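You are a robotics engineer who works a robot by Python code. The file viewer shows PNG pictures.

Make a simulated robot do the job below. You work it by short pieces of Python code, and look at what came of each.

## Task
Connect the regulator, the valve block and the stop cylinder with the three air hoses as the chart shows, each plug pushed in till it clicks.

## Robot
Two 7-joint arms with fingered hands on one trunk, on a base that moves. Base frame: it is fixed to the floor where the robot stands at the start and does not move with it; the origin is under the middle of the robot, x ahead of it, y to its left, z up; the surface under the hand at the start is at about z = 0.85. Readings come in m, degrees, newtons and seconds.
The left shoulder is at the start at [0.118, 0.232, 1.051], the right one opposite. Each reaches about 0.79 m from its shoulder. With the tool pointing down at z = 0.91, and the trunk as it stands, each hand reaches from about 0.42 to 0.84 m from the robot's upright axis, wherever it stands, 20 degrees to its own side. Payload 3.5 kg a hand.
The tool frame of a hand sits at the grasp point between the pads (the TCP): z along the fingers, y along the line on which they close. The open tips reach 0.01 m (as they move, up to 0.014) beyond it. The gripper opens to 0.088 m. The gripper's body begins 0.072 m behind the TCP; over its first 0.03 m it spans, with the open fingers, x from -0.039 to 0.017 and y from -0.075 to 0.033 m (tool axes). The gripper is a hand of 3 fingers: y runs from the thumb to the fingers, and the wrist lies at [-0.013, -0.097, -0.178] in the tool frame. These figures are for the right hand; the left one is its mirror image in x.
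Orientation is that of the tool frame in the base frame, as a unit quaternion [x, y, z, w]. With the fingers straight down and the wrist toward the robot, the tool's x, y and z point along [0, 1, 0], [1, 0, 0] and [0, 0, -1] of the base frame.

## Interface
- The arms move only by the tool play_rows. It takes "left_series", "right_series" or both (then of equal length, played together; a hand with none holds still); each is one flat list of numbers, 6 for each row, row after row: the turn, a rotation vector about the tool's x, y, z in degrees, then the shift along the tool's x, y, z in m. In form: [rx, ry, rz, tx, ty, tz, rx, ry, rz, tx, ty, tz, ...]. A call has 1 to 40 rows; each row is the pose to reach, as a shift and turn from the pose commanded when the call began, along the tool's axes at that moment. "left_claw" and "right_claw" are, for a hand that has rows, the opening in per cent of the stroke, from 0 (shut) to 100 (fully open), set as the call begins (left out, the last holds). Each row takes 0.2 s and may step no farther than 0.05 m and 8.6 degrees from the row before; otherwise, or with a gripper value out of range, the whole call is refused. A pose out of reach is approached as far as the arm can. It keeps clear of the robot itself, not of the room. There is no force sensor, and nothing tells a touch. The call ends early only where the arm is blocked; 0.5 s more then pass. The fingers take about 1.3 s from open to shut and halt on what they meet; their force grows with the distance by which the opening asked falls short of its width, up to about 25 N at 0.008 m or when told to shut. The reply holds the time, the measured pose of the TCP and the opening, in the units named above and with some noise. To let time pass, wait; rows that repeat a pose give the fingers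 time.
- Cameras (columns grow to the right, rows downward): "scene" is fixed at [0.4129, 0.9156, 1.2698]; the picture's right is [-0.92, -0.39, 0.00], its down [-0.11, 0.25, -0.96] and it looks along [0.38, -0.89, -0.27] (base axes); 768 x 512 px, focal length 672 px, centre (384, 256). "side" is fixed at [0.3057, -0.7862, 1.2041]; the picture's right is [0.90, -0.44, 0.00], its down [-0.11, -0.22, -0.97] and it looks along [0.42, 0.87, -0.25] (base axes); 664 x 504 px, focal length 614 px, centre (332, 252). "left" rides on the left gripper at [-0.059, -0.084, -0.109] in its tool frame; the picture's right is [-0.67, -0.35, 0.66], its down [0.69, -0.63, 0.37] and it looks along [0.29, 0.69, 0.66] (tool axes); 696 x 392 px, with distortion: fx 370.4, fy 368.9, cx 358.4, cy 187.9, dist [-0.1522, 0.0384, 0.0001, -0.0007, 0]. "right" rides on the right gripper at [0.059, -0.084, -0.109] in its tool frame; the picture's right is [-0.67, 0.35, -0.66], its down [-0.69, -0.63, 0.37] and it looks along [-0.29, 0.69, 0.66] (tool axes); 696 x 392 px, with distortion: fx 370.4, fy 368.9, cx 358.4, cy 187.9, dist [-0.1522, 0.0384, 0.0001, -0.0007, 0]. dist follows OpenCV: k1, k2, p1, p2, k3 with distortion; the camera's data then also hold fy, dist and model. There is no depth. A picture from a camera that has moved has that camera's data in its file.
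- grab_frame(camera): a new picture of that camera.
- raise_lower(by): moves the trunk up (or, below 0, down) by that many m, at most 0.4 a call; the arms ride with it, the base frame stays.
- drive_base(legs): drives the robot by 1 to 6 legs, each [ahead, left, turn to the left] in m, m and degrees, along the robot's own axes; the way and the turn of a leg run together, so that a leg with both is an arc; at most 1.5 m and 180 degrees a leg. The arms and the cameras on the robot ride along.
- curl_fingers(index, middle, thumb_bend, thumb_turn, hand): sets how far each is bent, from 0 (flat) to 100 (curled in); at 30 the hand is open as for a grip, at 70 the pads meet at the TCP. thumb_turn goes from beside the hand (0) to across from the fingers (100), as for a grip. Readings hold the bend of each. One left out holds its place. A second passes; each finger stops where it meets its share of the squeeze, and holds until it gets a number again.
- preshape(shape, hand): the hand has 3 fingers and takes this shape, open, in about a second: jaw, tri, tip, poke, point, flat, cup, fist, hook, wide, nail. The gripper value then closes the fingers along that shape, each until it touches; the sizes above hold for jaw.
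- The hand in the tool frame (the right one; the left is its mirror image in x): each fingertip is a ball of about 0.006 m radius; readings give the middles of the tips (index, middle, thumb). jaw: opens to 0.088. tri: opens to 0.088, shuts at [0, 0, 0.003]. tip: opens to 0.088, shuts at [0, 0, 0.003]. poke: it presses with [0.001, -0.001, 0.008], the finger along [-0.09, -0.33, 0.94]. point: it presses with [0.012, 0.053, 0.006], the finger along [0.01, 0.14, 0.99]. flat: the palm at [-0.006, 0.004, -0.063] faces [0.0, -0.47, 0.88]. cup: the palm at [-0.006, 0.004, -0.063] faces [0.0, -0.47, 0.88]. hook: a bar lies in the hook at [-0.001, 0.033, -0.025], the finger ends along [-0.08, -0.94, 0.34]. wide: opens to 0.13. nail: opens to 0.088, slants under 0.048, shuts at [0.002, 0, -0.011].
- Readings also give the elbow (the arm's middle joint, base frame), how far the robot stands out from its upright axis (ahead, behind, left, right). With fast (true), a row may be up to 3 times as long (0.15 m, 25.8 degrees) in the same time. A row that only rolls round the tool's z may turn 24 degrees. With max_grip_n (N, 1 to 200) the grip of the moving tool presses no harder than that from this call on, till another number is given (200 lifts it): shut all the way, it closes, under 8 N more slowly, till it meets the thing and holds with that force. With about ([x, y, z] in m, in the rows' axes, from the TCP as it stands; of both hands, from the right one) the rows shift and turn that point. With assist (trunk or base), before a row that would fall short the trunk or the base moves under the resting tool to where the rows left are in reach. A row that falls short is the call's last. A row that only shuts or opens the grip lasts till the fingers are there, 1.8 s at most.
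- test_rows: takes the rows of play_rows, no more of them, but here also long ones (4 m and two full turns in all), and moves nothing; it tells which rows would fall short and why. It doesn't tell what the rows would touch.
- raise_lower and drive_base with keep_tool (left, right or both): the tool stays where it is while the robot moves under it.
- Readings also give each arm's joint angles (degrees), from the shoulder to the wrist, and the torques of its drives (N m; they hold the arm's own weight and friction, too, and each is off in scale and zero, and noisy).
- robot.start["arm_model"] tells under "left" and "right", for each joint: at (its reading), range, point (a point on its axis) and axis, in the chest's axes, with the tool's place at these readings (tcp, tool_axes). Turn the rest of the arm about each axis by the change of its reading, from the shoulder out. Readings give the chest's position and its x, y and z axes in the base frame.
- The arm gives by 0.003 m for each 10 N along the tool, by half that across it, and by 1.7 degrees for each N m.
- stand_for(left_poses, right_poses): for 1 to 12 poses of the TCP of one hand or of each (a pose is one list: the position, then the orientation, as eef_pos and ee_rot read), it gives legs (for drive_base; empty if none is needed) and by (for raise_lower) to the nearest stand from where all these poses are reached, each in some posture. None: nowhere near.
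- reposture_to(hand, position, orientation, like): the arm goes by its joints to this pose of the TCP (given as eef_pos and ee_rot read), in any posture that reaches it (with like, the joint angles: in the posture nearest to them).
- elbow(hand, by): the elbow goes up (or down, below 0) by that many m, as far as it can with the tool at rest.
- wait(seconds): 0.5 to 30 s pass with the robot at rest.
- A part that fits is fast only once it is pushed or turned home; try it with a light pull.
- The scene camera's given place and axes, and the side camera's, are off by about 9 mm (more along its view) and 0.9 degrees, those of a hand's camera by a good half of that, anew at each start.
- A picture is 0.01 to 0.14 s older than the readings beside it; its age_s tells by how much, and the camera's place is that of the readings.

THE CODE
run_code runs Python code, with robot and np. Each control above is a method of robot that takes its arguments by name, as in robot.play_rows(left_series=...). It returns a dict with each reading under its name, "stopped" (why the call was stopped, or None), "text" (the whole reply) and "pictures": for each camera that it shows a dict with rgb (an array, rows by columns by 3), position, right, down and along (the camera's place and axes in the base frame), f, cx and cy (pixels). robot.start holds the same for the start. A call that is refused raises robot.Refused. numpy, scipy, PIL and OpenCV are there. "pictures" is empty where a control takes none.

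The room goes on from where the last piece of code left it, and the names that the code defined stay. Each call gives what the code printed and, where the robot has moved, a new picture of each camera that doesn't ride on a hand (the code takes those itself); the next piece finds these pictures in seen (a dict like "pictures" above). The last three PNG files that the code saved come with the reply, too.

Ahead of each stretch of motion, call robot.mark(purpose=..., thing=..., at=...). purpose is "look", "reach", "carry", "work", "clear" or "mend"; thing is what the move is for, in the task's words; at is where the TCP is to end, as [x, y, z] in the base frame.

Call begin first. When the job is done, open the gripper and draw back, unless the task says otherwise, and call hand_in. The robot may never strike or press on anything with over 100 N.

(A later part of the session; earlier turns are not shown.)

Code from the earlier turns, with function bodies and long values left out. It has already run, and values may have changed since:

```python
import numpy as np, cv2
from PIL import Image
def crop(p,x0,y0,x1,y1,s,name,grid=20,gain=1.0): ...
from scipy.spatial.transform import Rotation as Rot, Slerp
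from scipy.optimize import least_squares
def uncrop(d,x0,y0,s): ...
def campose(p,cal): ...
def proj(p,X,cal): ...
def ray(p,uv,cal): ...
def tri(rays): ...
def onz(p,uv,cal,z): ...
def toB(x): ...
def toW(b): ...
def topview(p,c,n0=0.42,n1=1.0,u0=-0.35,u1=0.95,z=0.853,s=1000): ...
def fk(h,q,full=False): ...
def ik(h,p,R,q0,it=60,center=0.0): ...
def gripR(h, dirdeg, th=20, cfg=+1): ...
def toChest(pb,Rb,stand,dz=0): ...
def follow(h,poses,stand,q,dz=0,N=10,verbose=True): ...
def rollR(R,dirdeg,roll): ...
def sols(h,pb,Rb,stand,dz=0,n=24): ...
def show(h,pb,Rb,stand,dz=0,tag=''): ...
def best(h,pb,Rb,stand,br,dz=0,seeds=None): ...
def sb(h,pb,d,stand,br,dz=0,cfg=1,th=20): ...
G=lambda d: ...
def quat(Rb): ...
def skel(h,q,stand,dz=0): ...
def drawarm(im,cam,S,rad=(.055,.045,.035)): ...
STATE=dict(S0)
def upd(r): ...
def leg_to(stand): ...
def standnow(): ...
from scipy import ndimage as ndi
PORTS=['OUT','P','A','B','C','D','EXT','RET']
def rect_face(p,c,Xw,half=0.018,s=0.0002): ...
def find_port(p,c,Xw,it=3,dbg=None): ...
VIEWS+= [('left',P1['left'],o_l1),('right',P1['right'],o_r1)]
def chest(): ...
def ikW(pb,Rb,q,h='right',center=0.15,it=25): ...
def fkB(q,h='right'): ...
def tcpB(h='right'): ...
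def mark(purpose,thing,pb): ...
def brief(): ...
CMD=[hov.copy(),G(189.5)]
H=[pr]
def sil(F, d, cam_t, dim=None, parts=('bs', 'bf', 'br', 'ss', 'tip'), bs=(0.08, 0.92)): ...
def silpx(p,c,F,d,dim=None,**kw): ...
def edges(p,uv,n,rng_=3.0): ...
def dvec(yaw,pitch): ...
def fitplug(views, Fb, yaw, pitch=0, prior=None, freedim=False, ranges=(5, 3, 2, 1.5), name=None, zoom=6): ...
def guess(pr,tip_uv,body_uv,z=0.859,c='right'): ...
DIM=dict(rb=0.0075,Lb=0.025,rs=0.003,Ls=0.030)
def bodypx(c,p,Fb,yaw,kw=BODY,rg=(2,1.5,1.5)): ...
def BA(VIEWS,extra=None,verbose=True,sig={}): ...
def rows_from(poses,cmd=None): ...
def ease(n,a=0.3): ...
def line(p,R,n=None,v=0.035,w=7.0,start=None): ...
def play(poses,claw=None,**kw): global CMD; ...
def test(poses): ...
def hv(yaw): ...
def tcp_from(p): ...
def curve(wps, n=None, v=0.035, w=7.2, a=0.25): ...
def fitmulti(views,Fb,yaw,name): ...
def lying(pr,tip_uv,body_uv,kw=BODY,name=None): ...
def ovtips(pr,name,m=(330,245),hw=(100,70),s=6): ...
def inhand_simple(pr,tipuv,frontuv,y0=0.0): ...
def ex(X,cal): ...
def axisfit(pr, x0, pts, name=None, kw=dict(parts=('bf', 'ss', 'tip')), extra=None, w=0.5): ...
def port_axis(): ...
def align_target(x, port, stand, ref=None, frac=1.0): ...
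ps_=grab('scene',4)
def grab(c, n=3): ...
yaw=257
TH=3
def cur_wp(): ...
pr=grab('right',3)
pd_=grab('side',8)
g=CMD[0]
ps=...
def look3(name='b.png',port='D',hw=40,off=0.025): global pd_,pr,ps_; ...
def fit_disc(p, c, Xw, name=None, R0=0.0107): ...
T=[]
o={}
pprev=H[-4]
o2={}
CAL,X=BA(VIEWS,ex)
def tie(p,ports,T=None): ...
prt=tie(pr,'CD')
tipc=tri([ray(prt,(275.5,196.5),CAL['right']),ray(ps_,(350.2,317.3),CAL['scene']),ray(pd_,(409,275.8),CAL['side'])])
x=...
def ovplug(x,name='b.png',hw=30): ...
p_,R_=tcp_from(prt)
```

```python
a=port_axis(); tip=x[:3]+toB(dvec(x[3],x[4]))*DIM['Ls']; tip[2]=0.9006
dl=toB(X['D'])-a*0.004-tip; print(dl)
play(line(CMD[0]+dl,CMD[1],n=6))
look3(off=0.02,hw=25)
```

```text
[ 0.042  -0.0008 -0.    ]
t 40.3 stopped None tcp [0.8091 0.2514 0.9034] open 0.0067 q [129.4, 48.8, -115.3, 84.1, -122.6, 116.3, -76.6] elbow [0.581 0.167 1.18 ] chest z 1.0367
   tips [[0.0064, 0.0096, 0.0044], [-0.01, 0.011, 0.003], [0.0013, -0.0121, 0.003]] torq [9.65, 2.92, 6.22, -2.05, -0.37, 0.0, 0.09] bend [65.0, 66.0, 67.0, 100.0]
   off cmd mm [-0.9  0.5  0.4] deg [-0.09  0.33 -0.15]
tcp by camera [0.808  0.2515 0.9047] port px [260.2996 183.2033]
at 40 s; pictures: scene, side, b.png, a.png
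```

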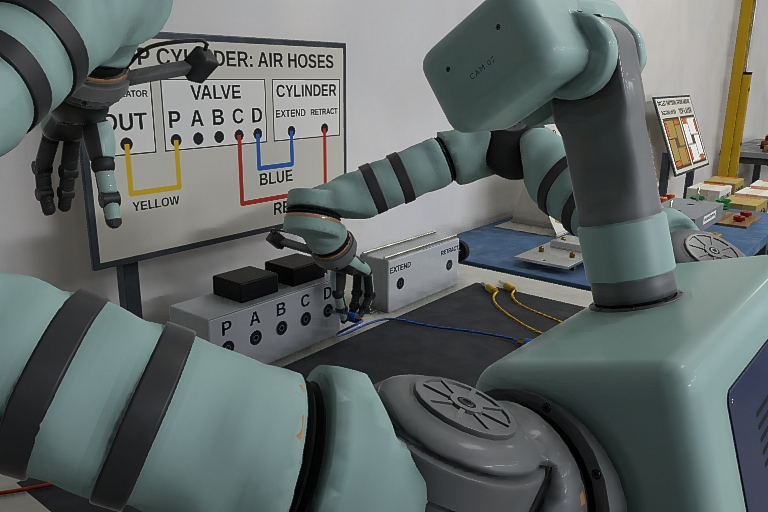

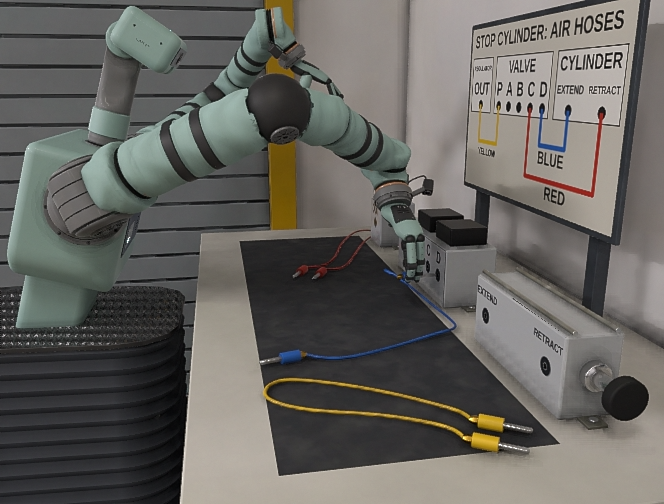

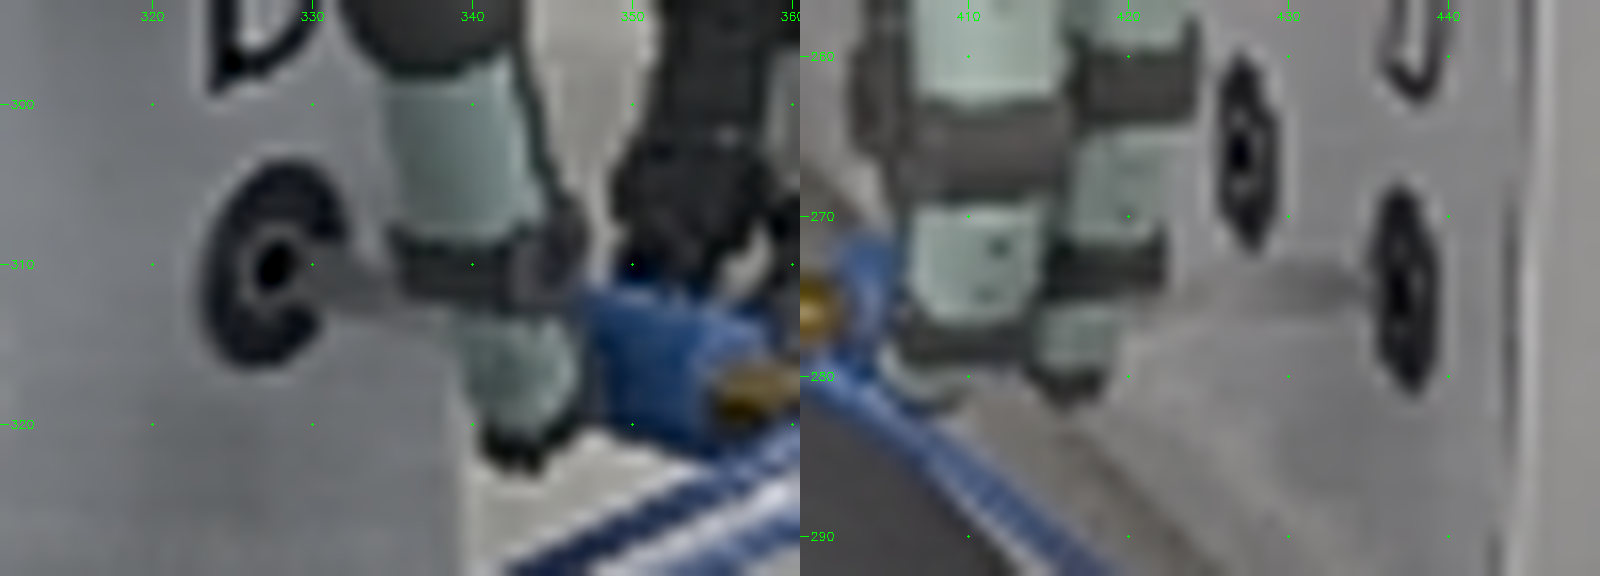

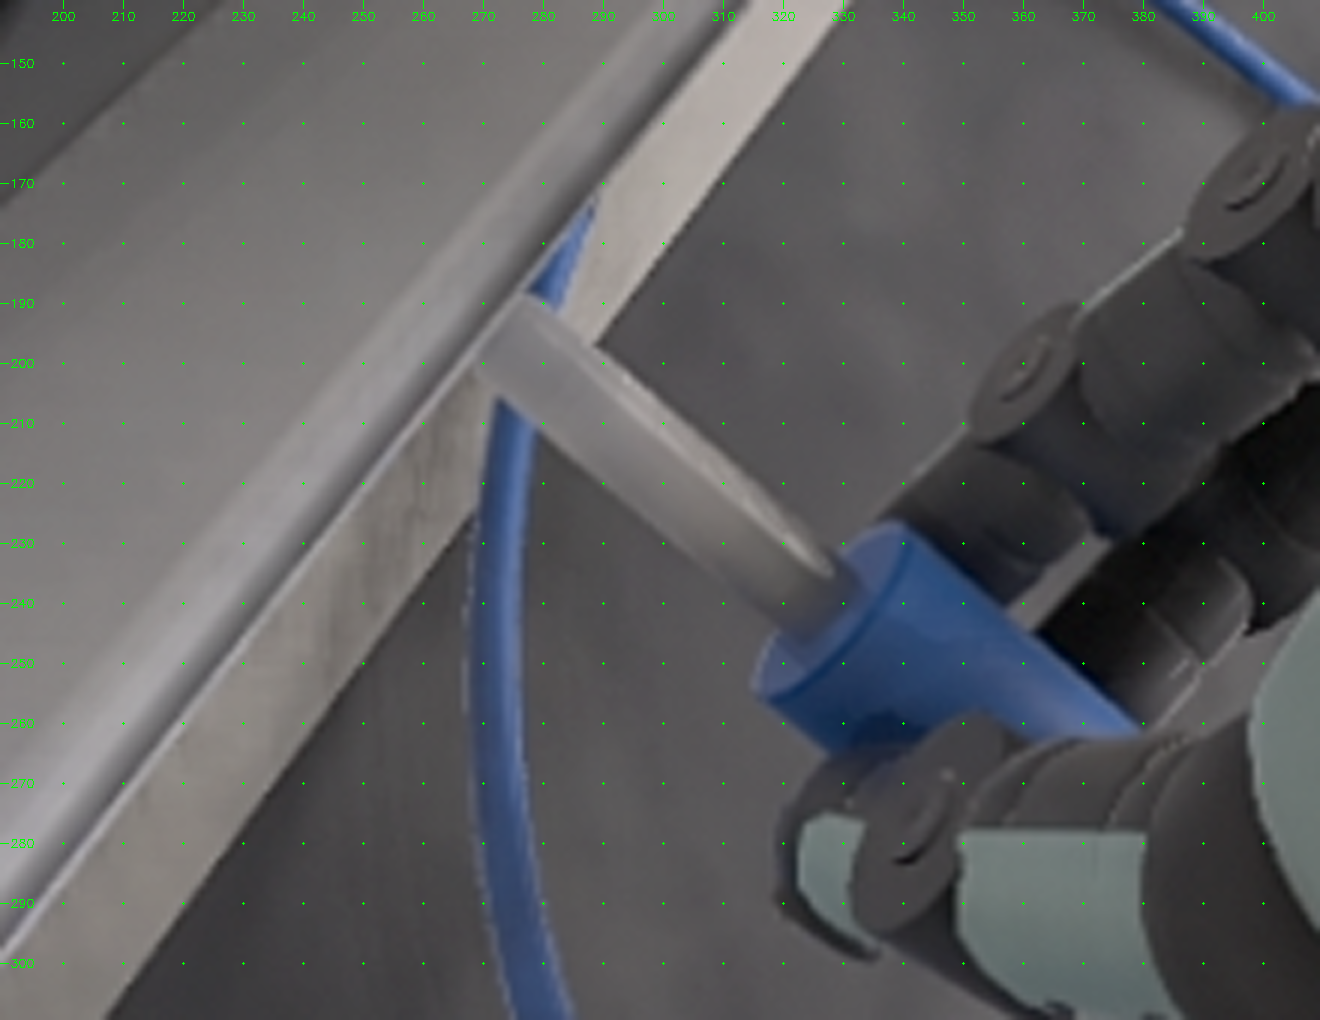

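```python
mark('work','blue hose plug into valve port D',[0.842,0.251,0.903])
play(line(CMD[0]+a*0.016+[0,0,-0.0003],CMD[1],n=6))
look3(off=0.02,hw=25)
```

```text
t 41.9 stopped None tcp [0.8243 0.2506 0.9041] open 0.0067 q [128.3, 46.5, -115.6, 78.5, -122.2, 115.6, -79.5] elbow [0.587 0.178 1.17 ] chest z 1.0375
   tips [[0.0064, 0.0096, 0.0044], [-0.01, 0.011, 0.003], [0.0013, -0.0121, 0.003]] torq [10.27, 2.57, 6.35, -3.38, -0.96, -0.76, 0.18] bend [65.0, 66.0, 67.0, 100.0]
   off cmd mm [-1.7 -0.3  1.4] deg [-0.1   0.33 -0.02]
tcp by camera [0.8257 0.2506 0.9039] port px [294.4179 214.4905]
at 42 s; pictures: scene, side, b.png, a.png
```

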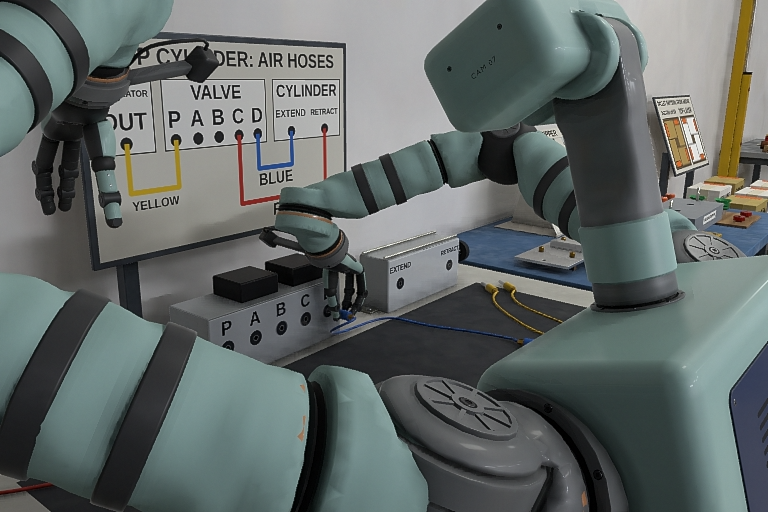

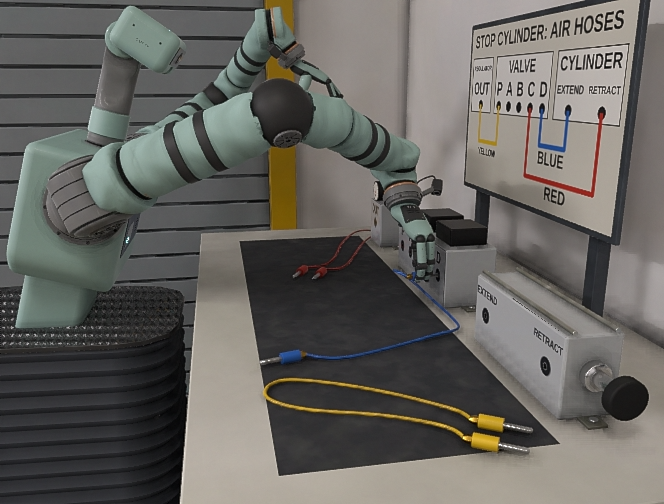

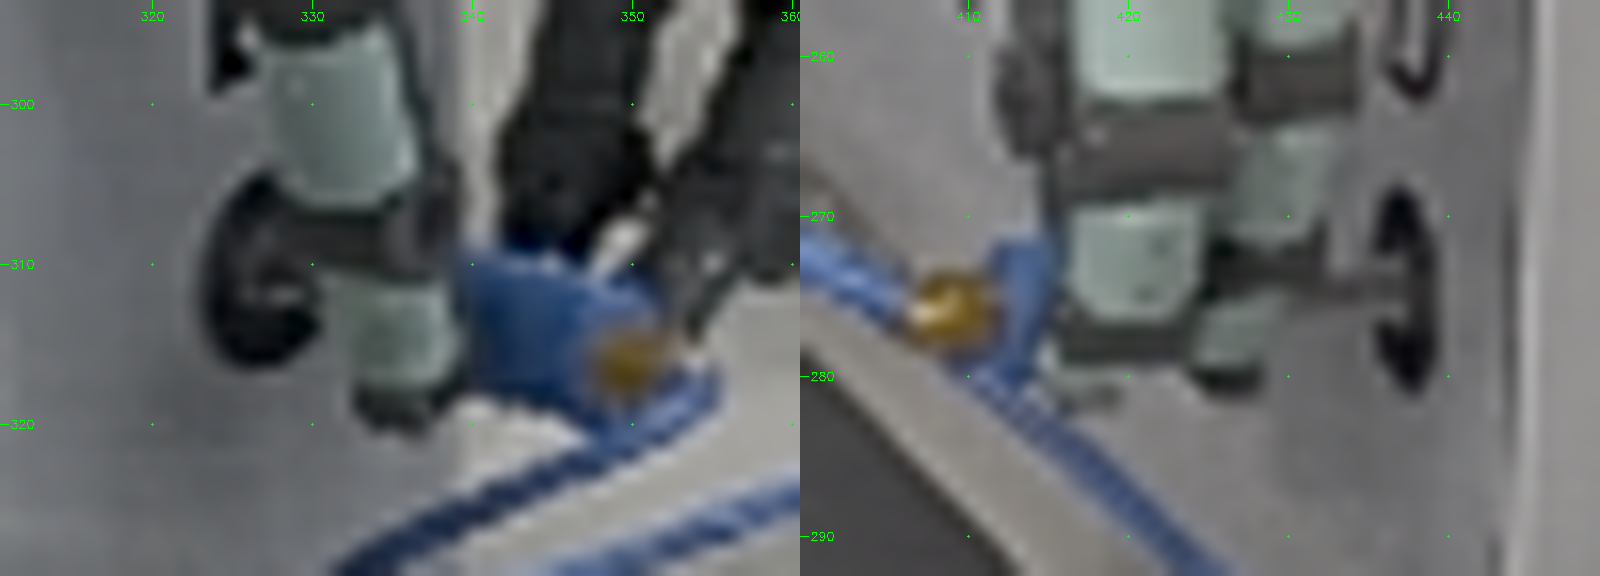

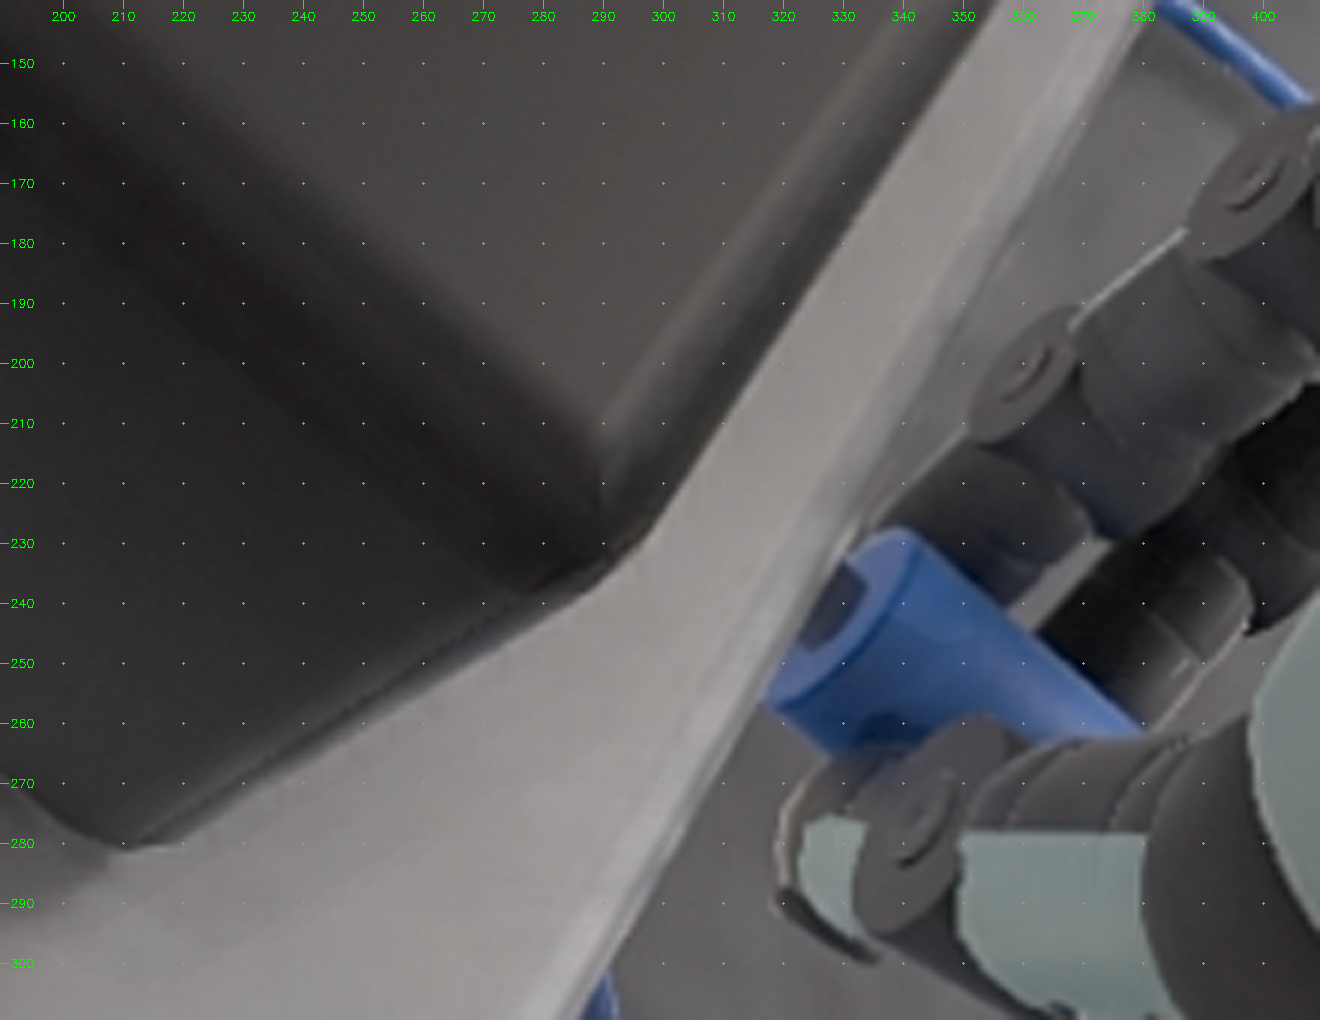

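```python
def axial(tq0,tq=None):
    tq=np.array(STATE['right_joint torques'] if tq is None else tq); p,R,pts,axs=fk('right',STATE['right_joint angles'],True); Rc,pc=chest()
    J=np.cross(axs,p-pts)@(Rc.T@toW(port_axis())); w=1/np.array([.6,.6,.6,.35,.08,.08,.04]); d=tq-np.array(tq0)
    print('   J',J.round(3),'dtau',d.round(2),'push N %.1f'%((J*w*w)@d/((J*w)@(J*w))))
TQ0=[9.65,2.92,6.22,-2.05,-0.37,0.0,0.09]; axial(TQ0)
play(line(CMD[0]+a*0.010,CMD[1],n=7),claw=0,max_grip_n=20); axial(TQ0)
look3(off=0.02,hw=25)
```

```text
J [ 0.133  0.031  0.049 -0.218 -0.148 -0.156  0.029] dtau [ 0.62 -0.35  0.13 -1.33 -0.59 -0.76  0.09] push N 4.4
t 43.7 stopped None tcp [0.8336 0.2503 0.9038] open 0.0052 q [127.7, 45.2, -115.8, 75.3, -121.8, 115.2, -81.1] elbow [0.593 0.18  1.17 ] chest z 1.0368
   tips [[0.0059, 0.0087, 0.0038], [-0.0095, 0.0099, 0.0029], [-0.0006, -0.0121, 0.003]] torq [11.23, 4.0, 5.68, -4.53, -1.67, -1.47, 0.29] bend [66.0, 66.0, 66.0, 100.0]
   off cmd mm [-2.4 -0.7  1.1] deg [-0.1   0.33 -0.02]
   J [ 0.133  0.031  0.047 -0.213 -0.144 -0.157  0.029] dtau [ 1.58  1.08 -0.54 -2.48 -1.3  -1.47  0.2 ] push N 9.2
tcp by camera [0.8318 0.2518 0.9036] port px [307.7427 222.2066]
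at 44 s; pictures: scene, side, b.png, a.png
```

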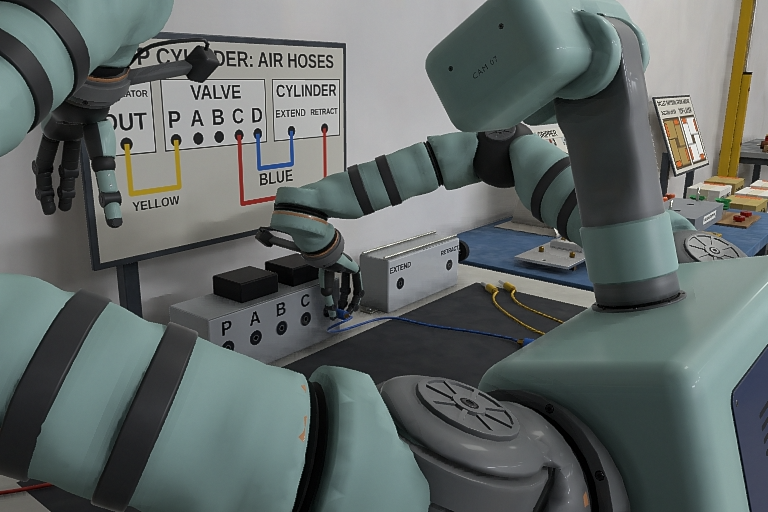

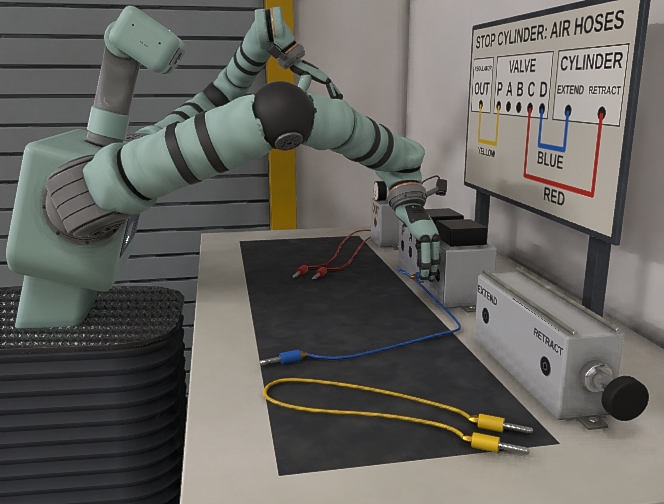

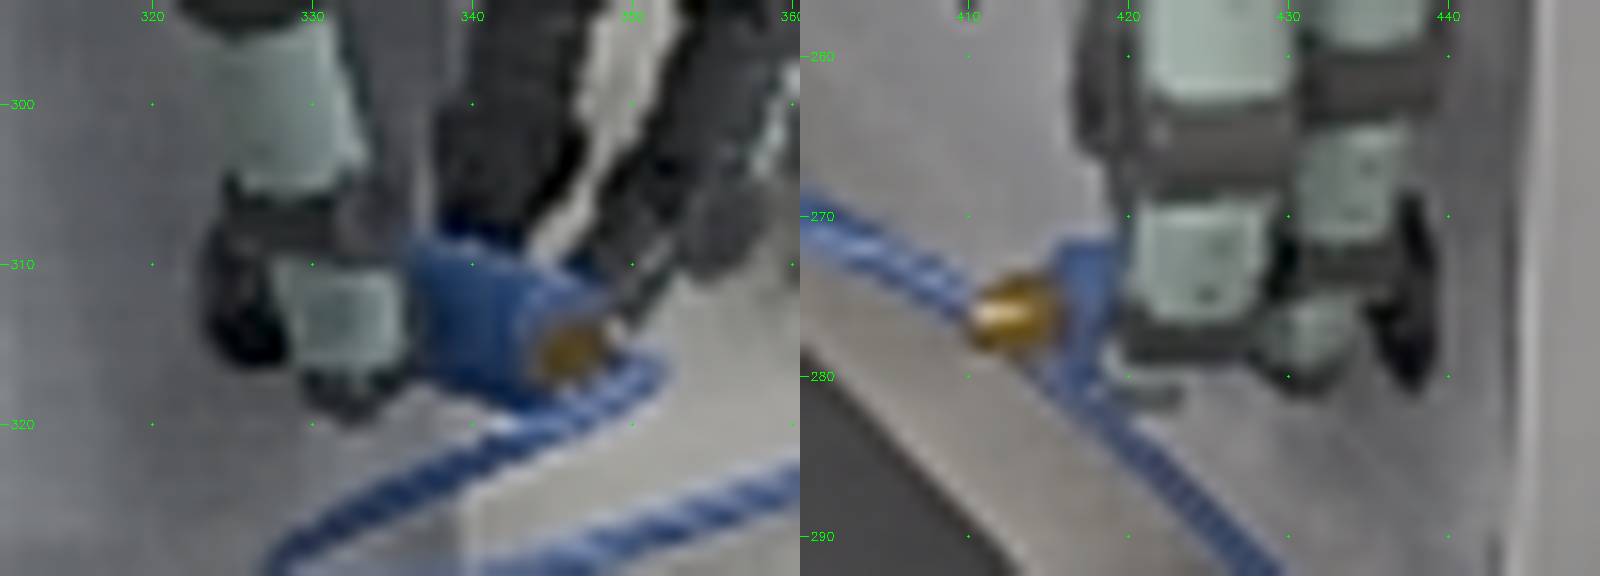

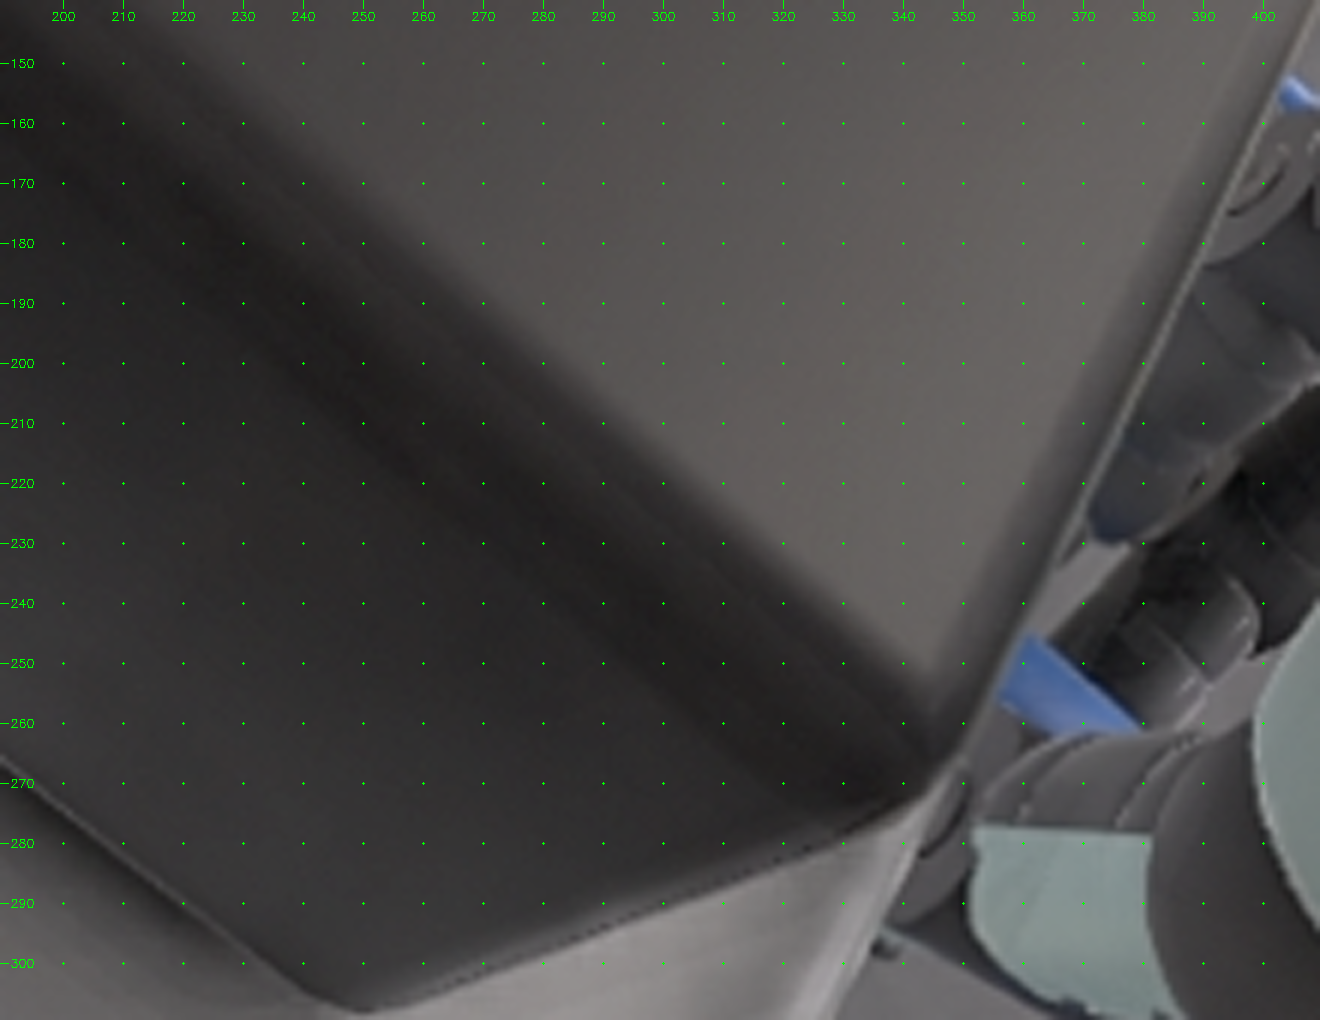

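```python
def brass_px(p,c,Xw,rad=7):
    m=proj(p,Xw,CAL[c]); im=p['rgb'].astype(float); yy,xx=np.mgrid[:im.shape[0],:im.shape[1]]
    for it in range(2):
        w=np.clip((im[...,0]-im[...,2])/(im[...,0]+im[...,2]+10)-.12,0,.3)*(np.hypot(xx-m[0],yy-m[1])<rad)*(im[...,1]>.55*im[...,0]); m=np.array([(w*xx).sum(),(w*yy).sum()])/w.sum()
    return m
def depth_of(port,dg,cams=('scene','side'),back=0.031):
    a=port_axis(); out=[]
    for c,p in(('scene',ps_),('side',pd_)):
        if c not in cams: continue
        f=lambda v:toW(toB(X[port])+a*(v-DIM['Ls']-back)); uv=brass_px(p,c,f(dg))
        s=least_squares(lambda v:proj(p,f(v[0]),CAL[c])-uv,[dg],x_scale=1e-3); print('   ',c,'nut px',uv.round(2),'depth mm %.1f'%(s.x[0]*1e3),'off px',s.fun.round(1)); out.append(s.x[0])
    return out
depth_of('D',0.016)
for uv in [(375,278.2),(409,276),(413,276.2)]:
    f=lambda v:toW(toB(X['D'])+a*(v-DIM['Ls']-.031)); s=least_squares(lambda v:proj(pd_,f(v[0]),CAL['side'])-uv,[0.],x_scale=1e-3); print(uv,s.x)
```

```text
scene nut px [346.15 315.59] depth mm 21.7 off px [-0.  0.]
    side nut px [413.09 276.4 ] depth mm 18.9 off px [-0.  -0.4]
(375, 278.2) [-0.0459]
(409, 276) [0.0119]
(413, 276.2) [0.0188]
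at 44 s; pictures: none, as the robot has not moved
```

```python
def lean(R,deg): return Rot.from_rotvec(np.cross(port_axis(),[0,0,1.])*np.radians(deg)).as_matrix()@R
play(line(CMD[0]+a*0.004,lean(CMD[1],4),n=5),claw=0,max_grip_n=25); axial(TQ0)
look3(off=0.02,hw=25); depth_of('D',0.021)
```

```text
t 44.8 stopped None tcp [0.8365 0.2512 0.9023] open 0.0051 q [127.5, 46.6, -114.8, 78.5, -123.8, 113.0, -75.8] elbow [0.59  0.177 1.17 ] chest z 1.0364
   tips [[0.0039, 0.0092, 0.0036], [-0.0095, 0.0099, 0.0029], [-0.0017, -0.0111, 0.0039]] torq [9.96, 4.06, 5.38, -5.17, -2.3, -2.26, 0.39] bend [66.0, 67.0, 66.0, 100.0]
   off cmd mm [-3.6  0.2 -0.4] deg [-0.14  0.27 -0.06]
   J [ 0.133  0.032  0.05  -0.216 -0.148 -0.154  0.028] dtau [ 0.31  1.14 -0.84 -3.12 -1.93 -2.26  0.3 ] push N 13.6
tcp by camera [0.8337 0.2524 0.9031] port px [311.1989 225.4817]
    scene nut px [346.12 315.58] depth mm 21.8 off px [-0.  0.]
    side nut px [413.63 276.37] depth mm 19.9 off px [-0.  -0.4]
at 45 s; pictures: scene, side, b.png, a.png
```

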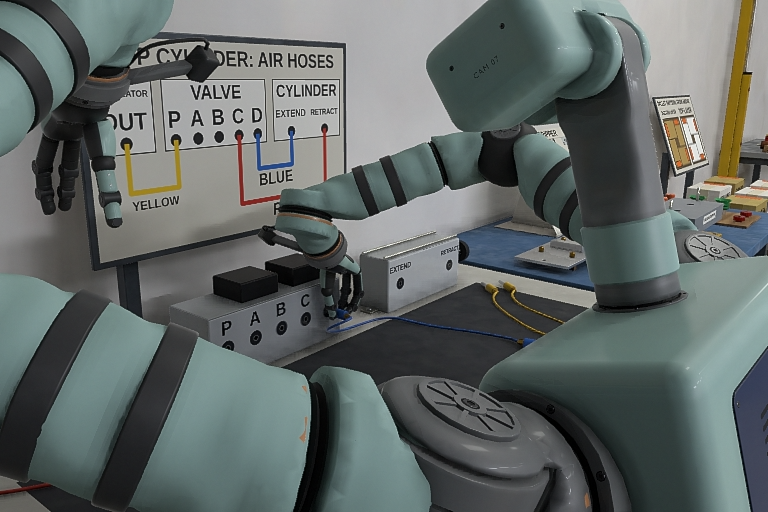

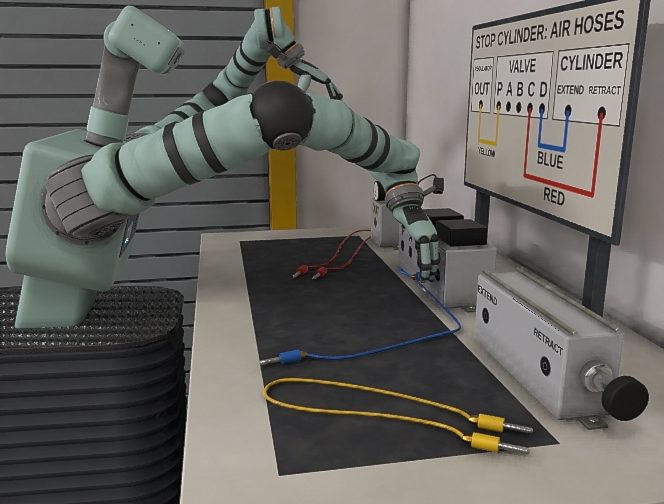

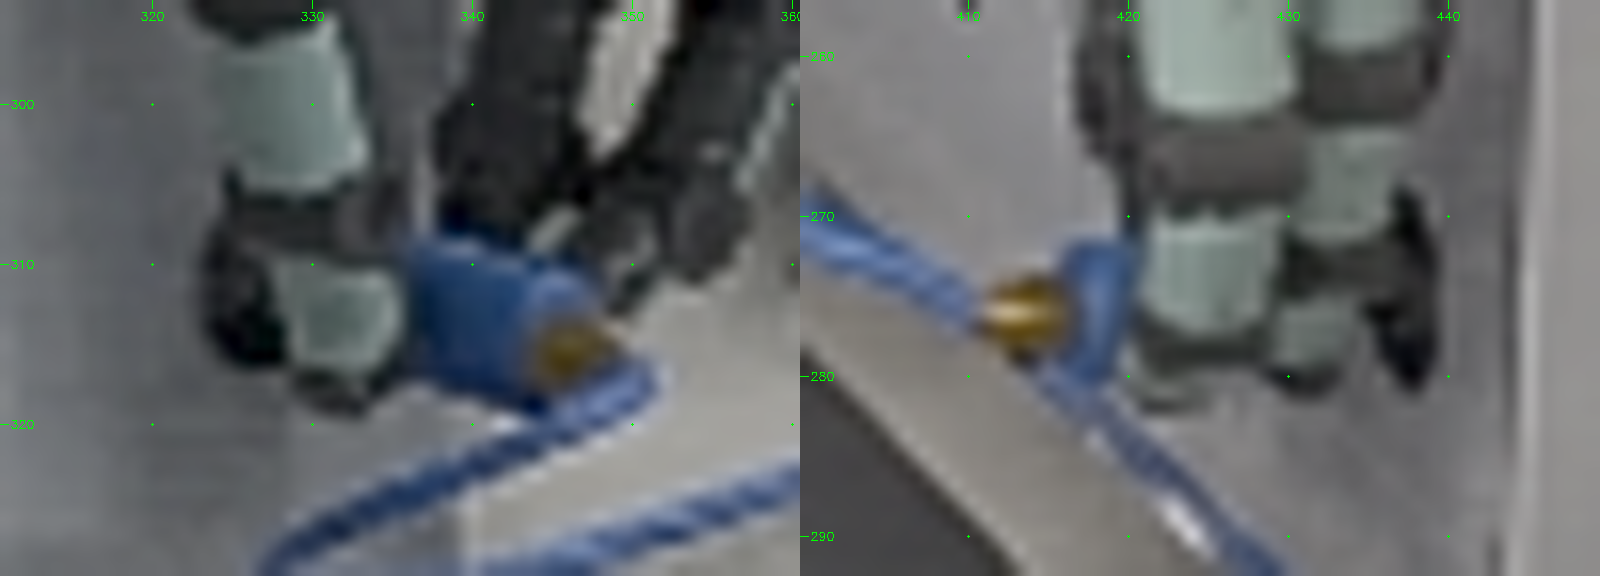

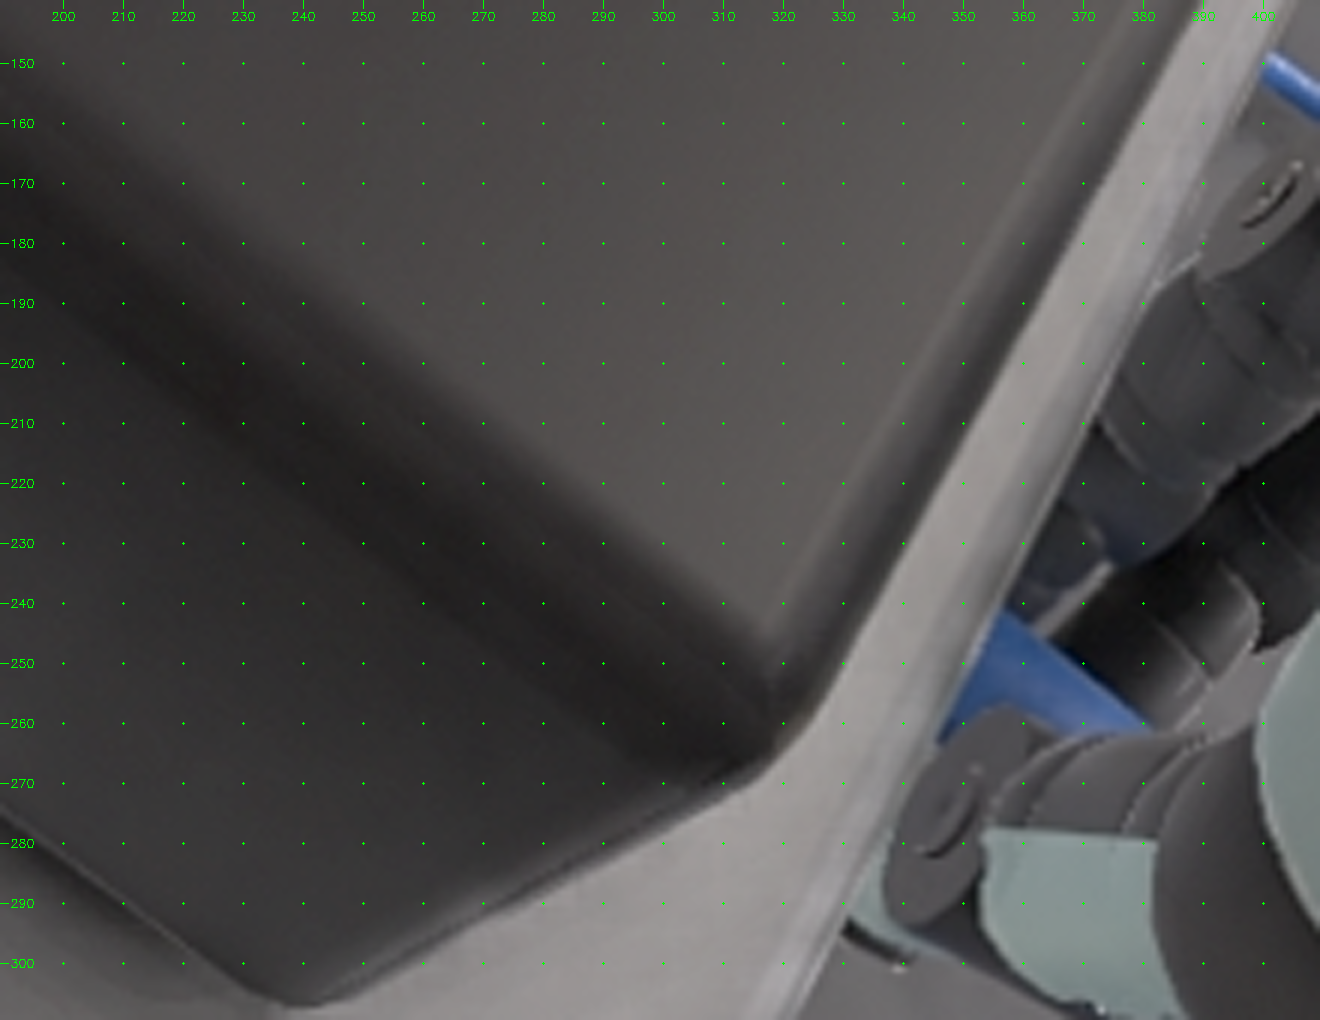

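```python
play(line(CMD[0]+a*0.0045,CMD[1],n=5)); axial(TQ0)
look3(off=0.02,hw=25); depth_of('D',0.021)
```

```text
t 45.9 stopped None tcp [0.8415 0.2516 0.9027] open 0.0051 q [127.2, 45.7, -114.9, 76.5, -123.6, 112.9, -76.8] elbow [0.591 0.178 1.167] chest z 1.0363
   tips [[0.0039, 0.0092, 0.0036], [-0.0095, 0.0099, 0.0029], [-0.0017, -0.0111, 0.0039]] torq [10.5, 3.07, 6.14, -5.01, -2.02, -1.98, 0.32] bend [66.0, 67.0, 66.0, 100.0]
   off cmd mm [-3.1  0.5  0. ] deg [-0.13  0.27 -0.17]
   J [ 0.133  0.032  0.048 -0.213 -0.145 -0.155  0.028] dtau [ 0.85  0.15 -0.08 -2.96 -1.65 -1.98  0.23] push N 11.9
tcp by camera [0.8408 0.2526 0.9023] port px [325.8403 235.3527]
    scene nut px [343.06 314.69] depth mm 28.2 off px [ 0. -0.]
    side nut px [416.88 276.09] depth mm 25.5 off px [-0.  -0.3]
at 46 s; pictures: scene, side, b.png, a.png
```

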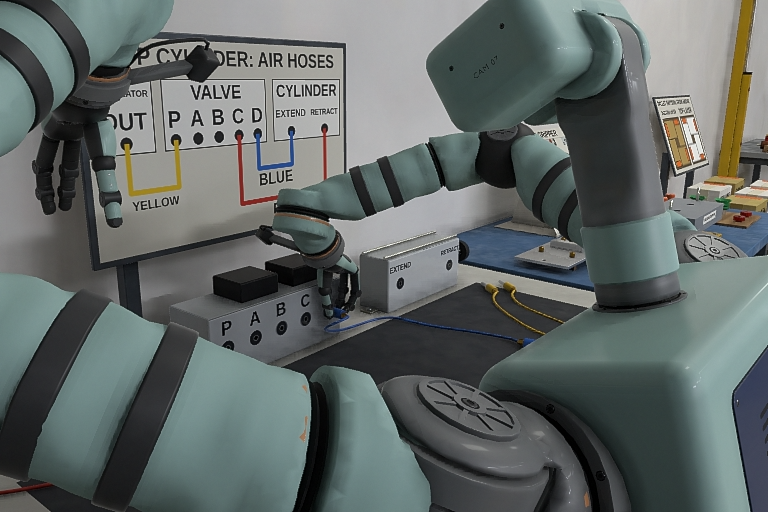

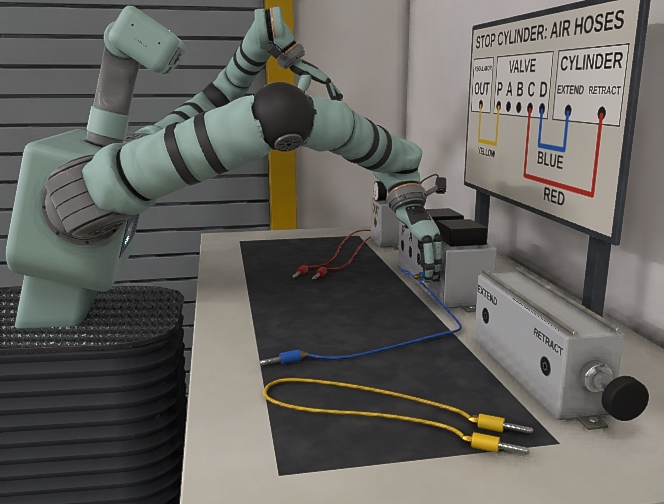

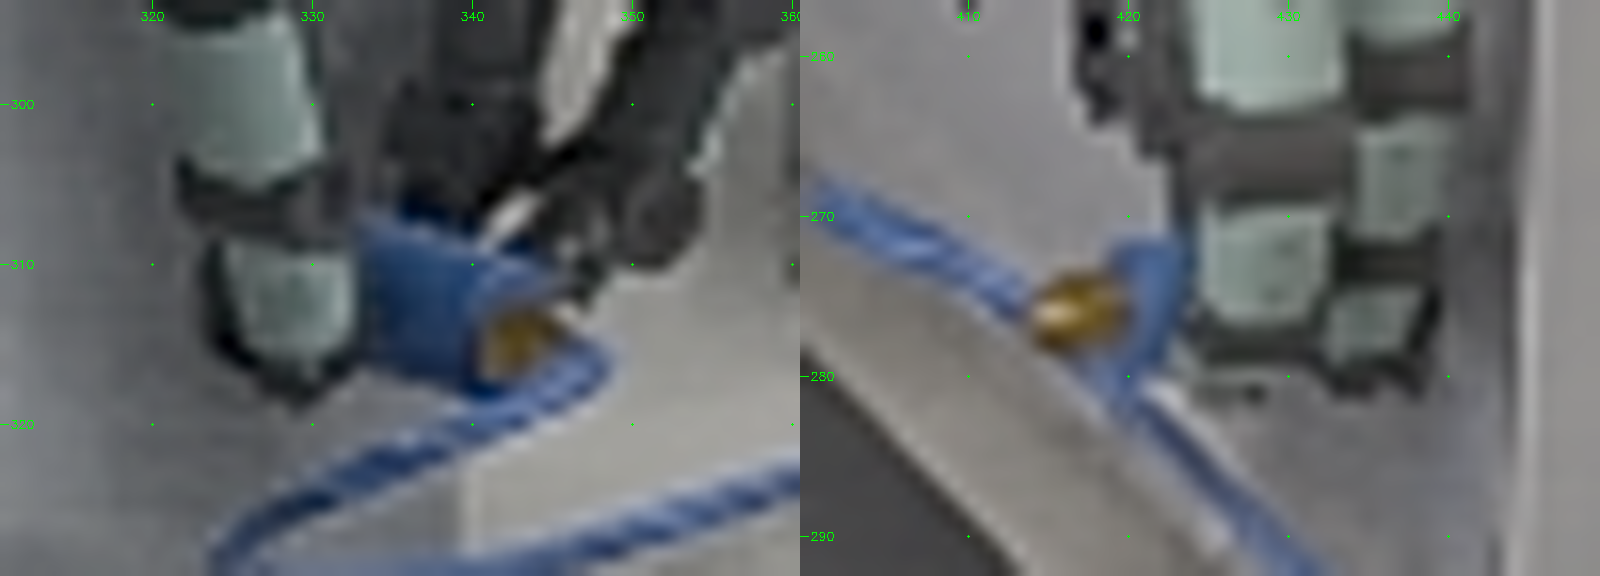

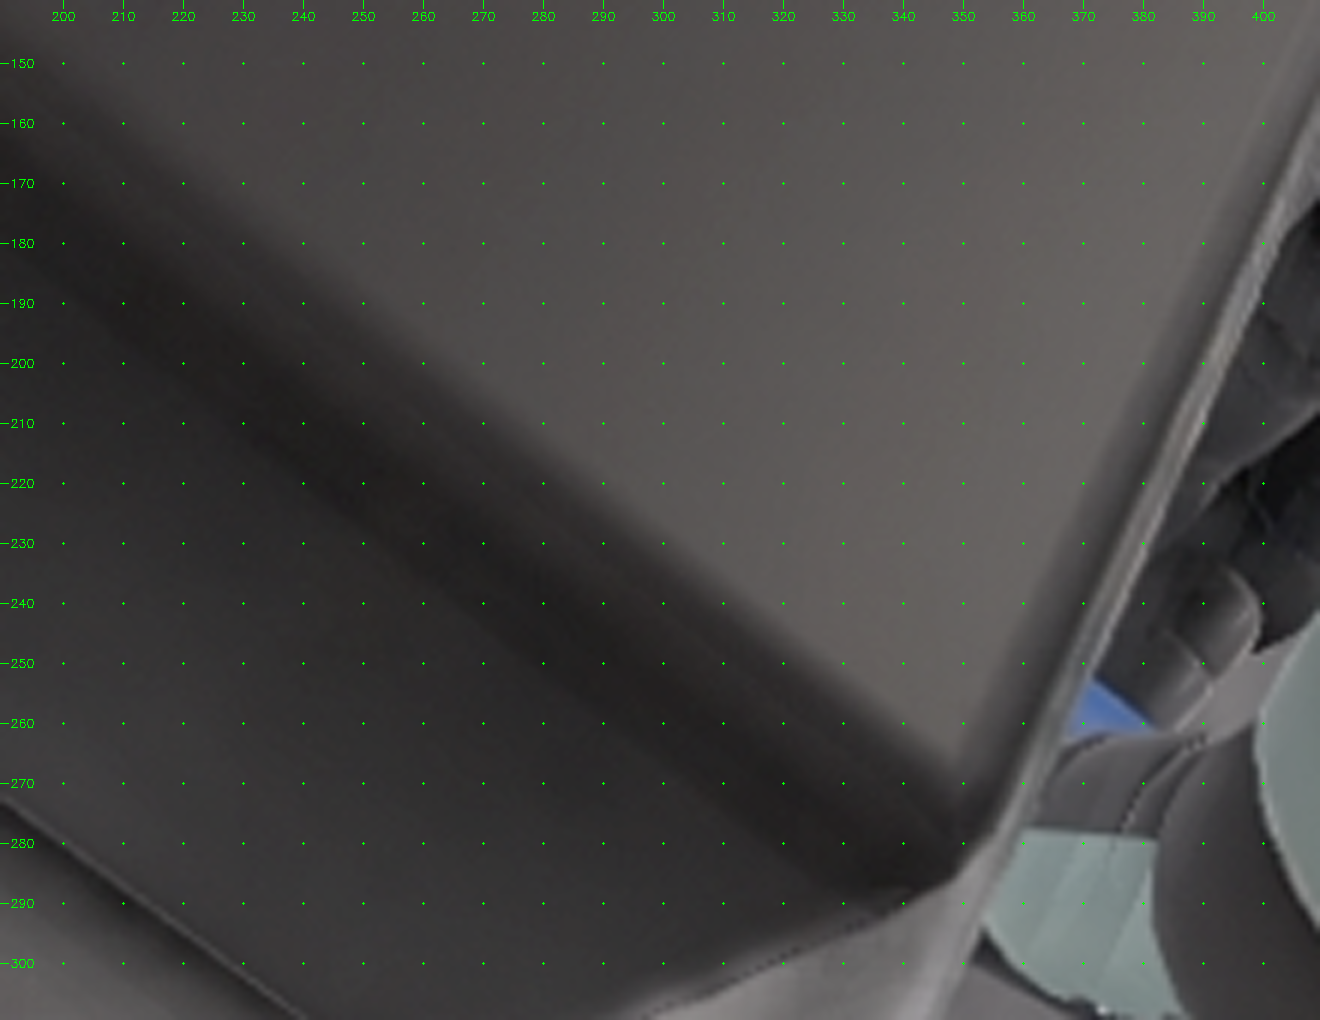

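```python
play(line(CMD[0]+a*0.005,lean(CMD[1],5),n=5)); axial(TQ0)
look3(off=0.02,hw=25); depth_of('D',0.028)
```

```text
t 47.2 stopped None tcp [0.8451 0.2523 0.9031] open 0.0052 q [126.9, 47.4, -113.8, 80.2, -126.3, 110.4, -70.1] elbow [0.585 0.172 1.162] chest z 1.0371
   tips [[0.0039, 0.0092, 0.0036], [-0.0095, 0.0099, 0.0029], [-0.0017, -0.0111, 0.0039]] torq [10.7, 2.97, 6.83, -5.18, -2.12, -1.92, 0.34] bend [66.0, 67.0, 66.0, 100.0]
   off cmd mm [-4.4  1.2  0.4] deg [ 0.2   0.32 -0.32]
time: 47.2
left_eef_pos: [0.8822, 0.4802, 1.1466]
left_ee_rot: [0.801, 0.599, 0.0, 0.0]
left_opening: 0.0878
left_shape: jaw
left_bend: [30.0, 30.0, 30.0, 97.0]
left_fingertips: [[-0.0051, 0.0494, 0.0023], [0.009, 0.0498, 0.0031], [-0.0001, -0.0509, 0.0014]]
left_joint angles: [119.4, 78.1, -52.5, 104.5, 134.2, -125.9, 98.7]
left_joint torques: [9.91, 1.35, 5.41, -1.29, -0.27, -0.03, 0.02]
left_elbow: [0.7371, 0.7562, 1.1702]
right_eef_pos: [0.8818, 0.0173, 0.9031]
right_ee_rot: [0.985, -0.137, 0.101, 0.012]
right_opening: 0.0052
right_shape: jaw
right_bend: [66.0, 67.0, 66.0, 100.0]
right_fingertips: [[0.0039, 0.0092, 0.0036], [-0.0095, 0.0099, 0.0029], [-0.0017, -0.0111, 0.0039]]
right_joint angles: [126.9, 47.4, -113.8, 80.2, -126.3, 110.4, -70.1]
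right_joint torques: [10.7, 2.97, 6.83, -5.18, -2.12, -1.92, 0.34]
right_elbow: [0.6094, 0.0093, 1.1623]
right joints allow a turn about the tool's z of: [230.0, -120.0]
trunk travel left (down, up): [-0.123, 0.331]
robot x, y, heading: [0.3266, 0.4142, -16.5]
stands out: [0.693, 0.256, 0.515, 0.385]
chest position: [0.383, 0.397, 1.0371]
chest axes: [[0.9189, -0.2719, -0.2858], [0.2836, 0.9589, -0.0004], [0.2742, -0.0807, 0.9583]]
   J [ 0.134  0.032  0.052 -0.216 -0.148 -0.151  0.027] dtau [ 1.05  0.05  0.61 -3.13 -1.75 -1.92  0.25] push N 12.2
tcp by camera [0.8442 0.2517 0.9034] port px [329.4891 244.279 ]
    scene nut px [340.78 314.  ] depth mm 33.0 off px [ 0. -0.]
    side nut px [419.75 275.91] depth mm 30.4 off px [-0.  -0.3]
at 47 s; pictures: scene, side, b.png, a.png
```

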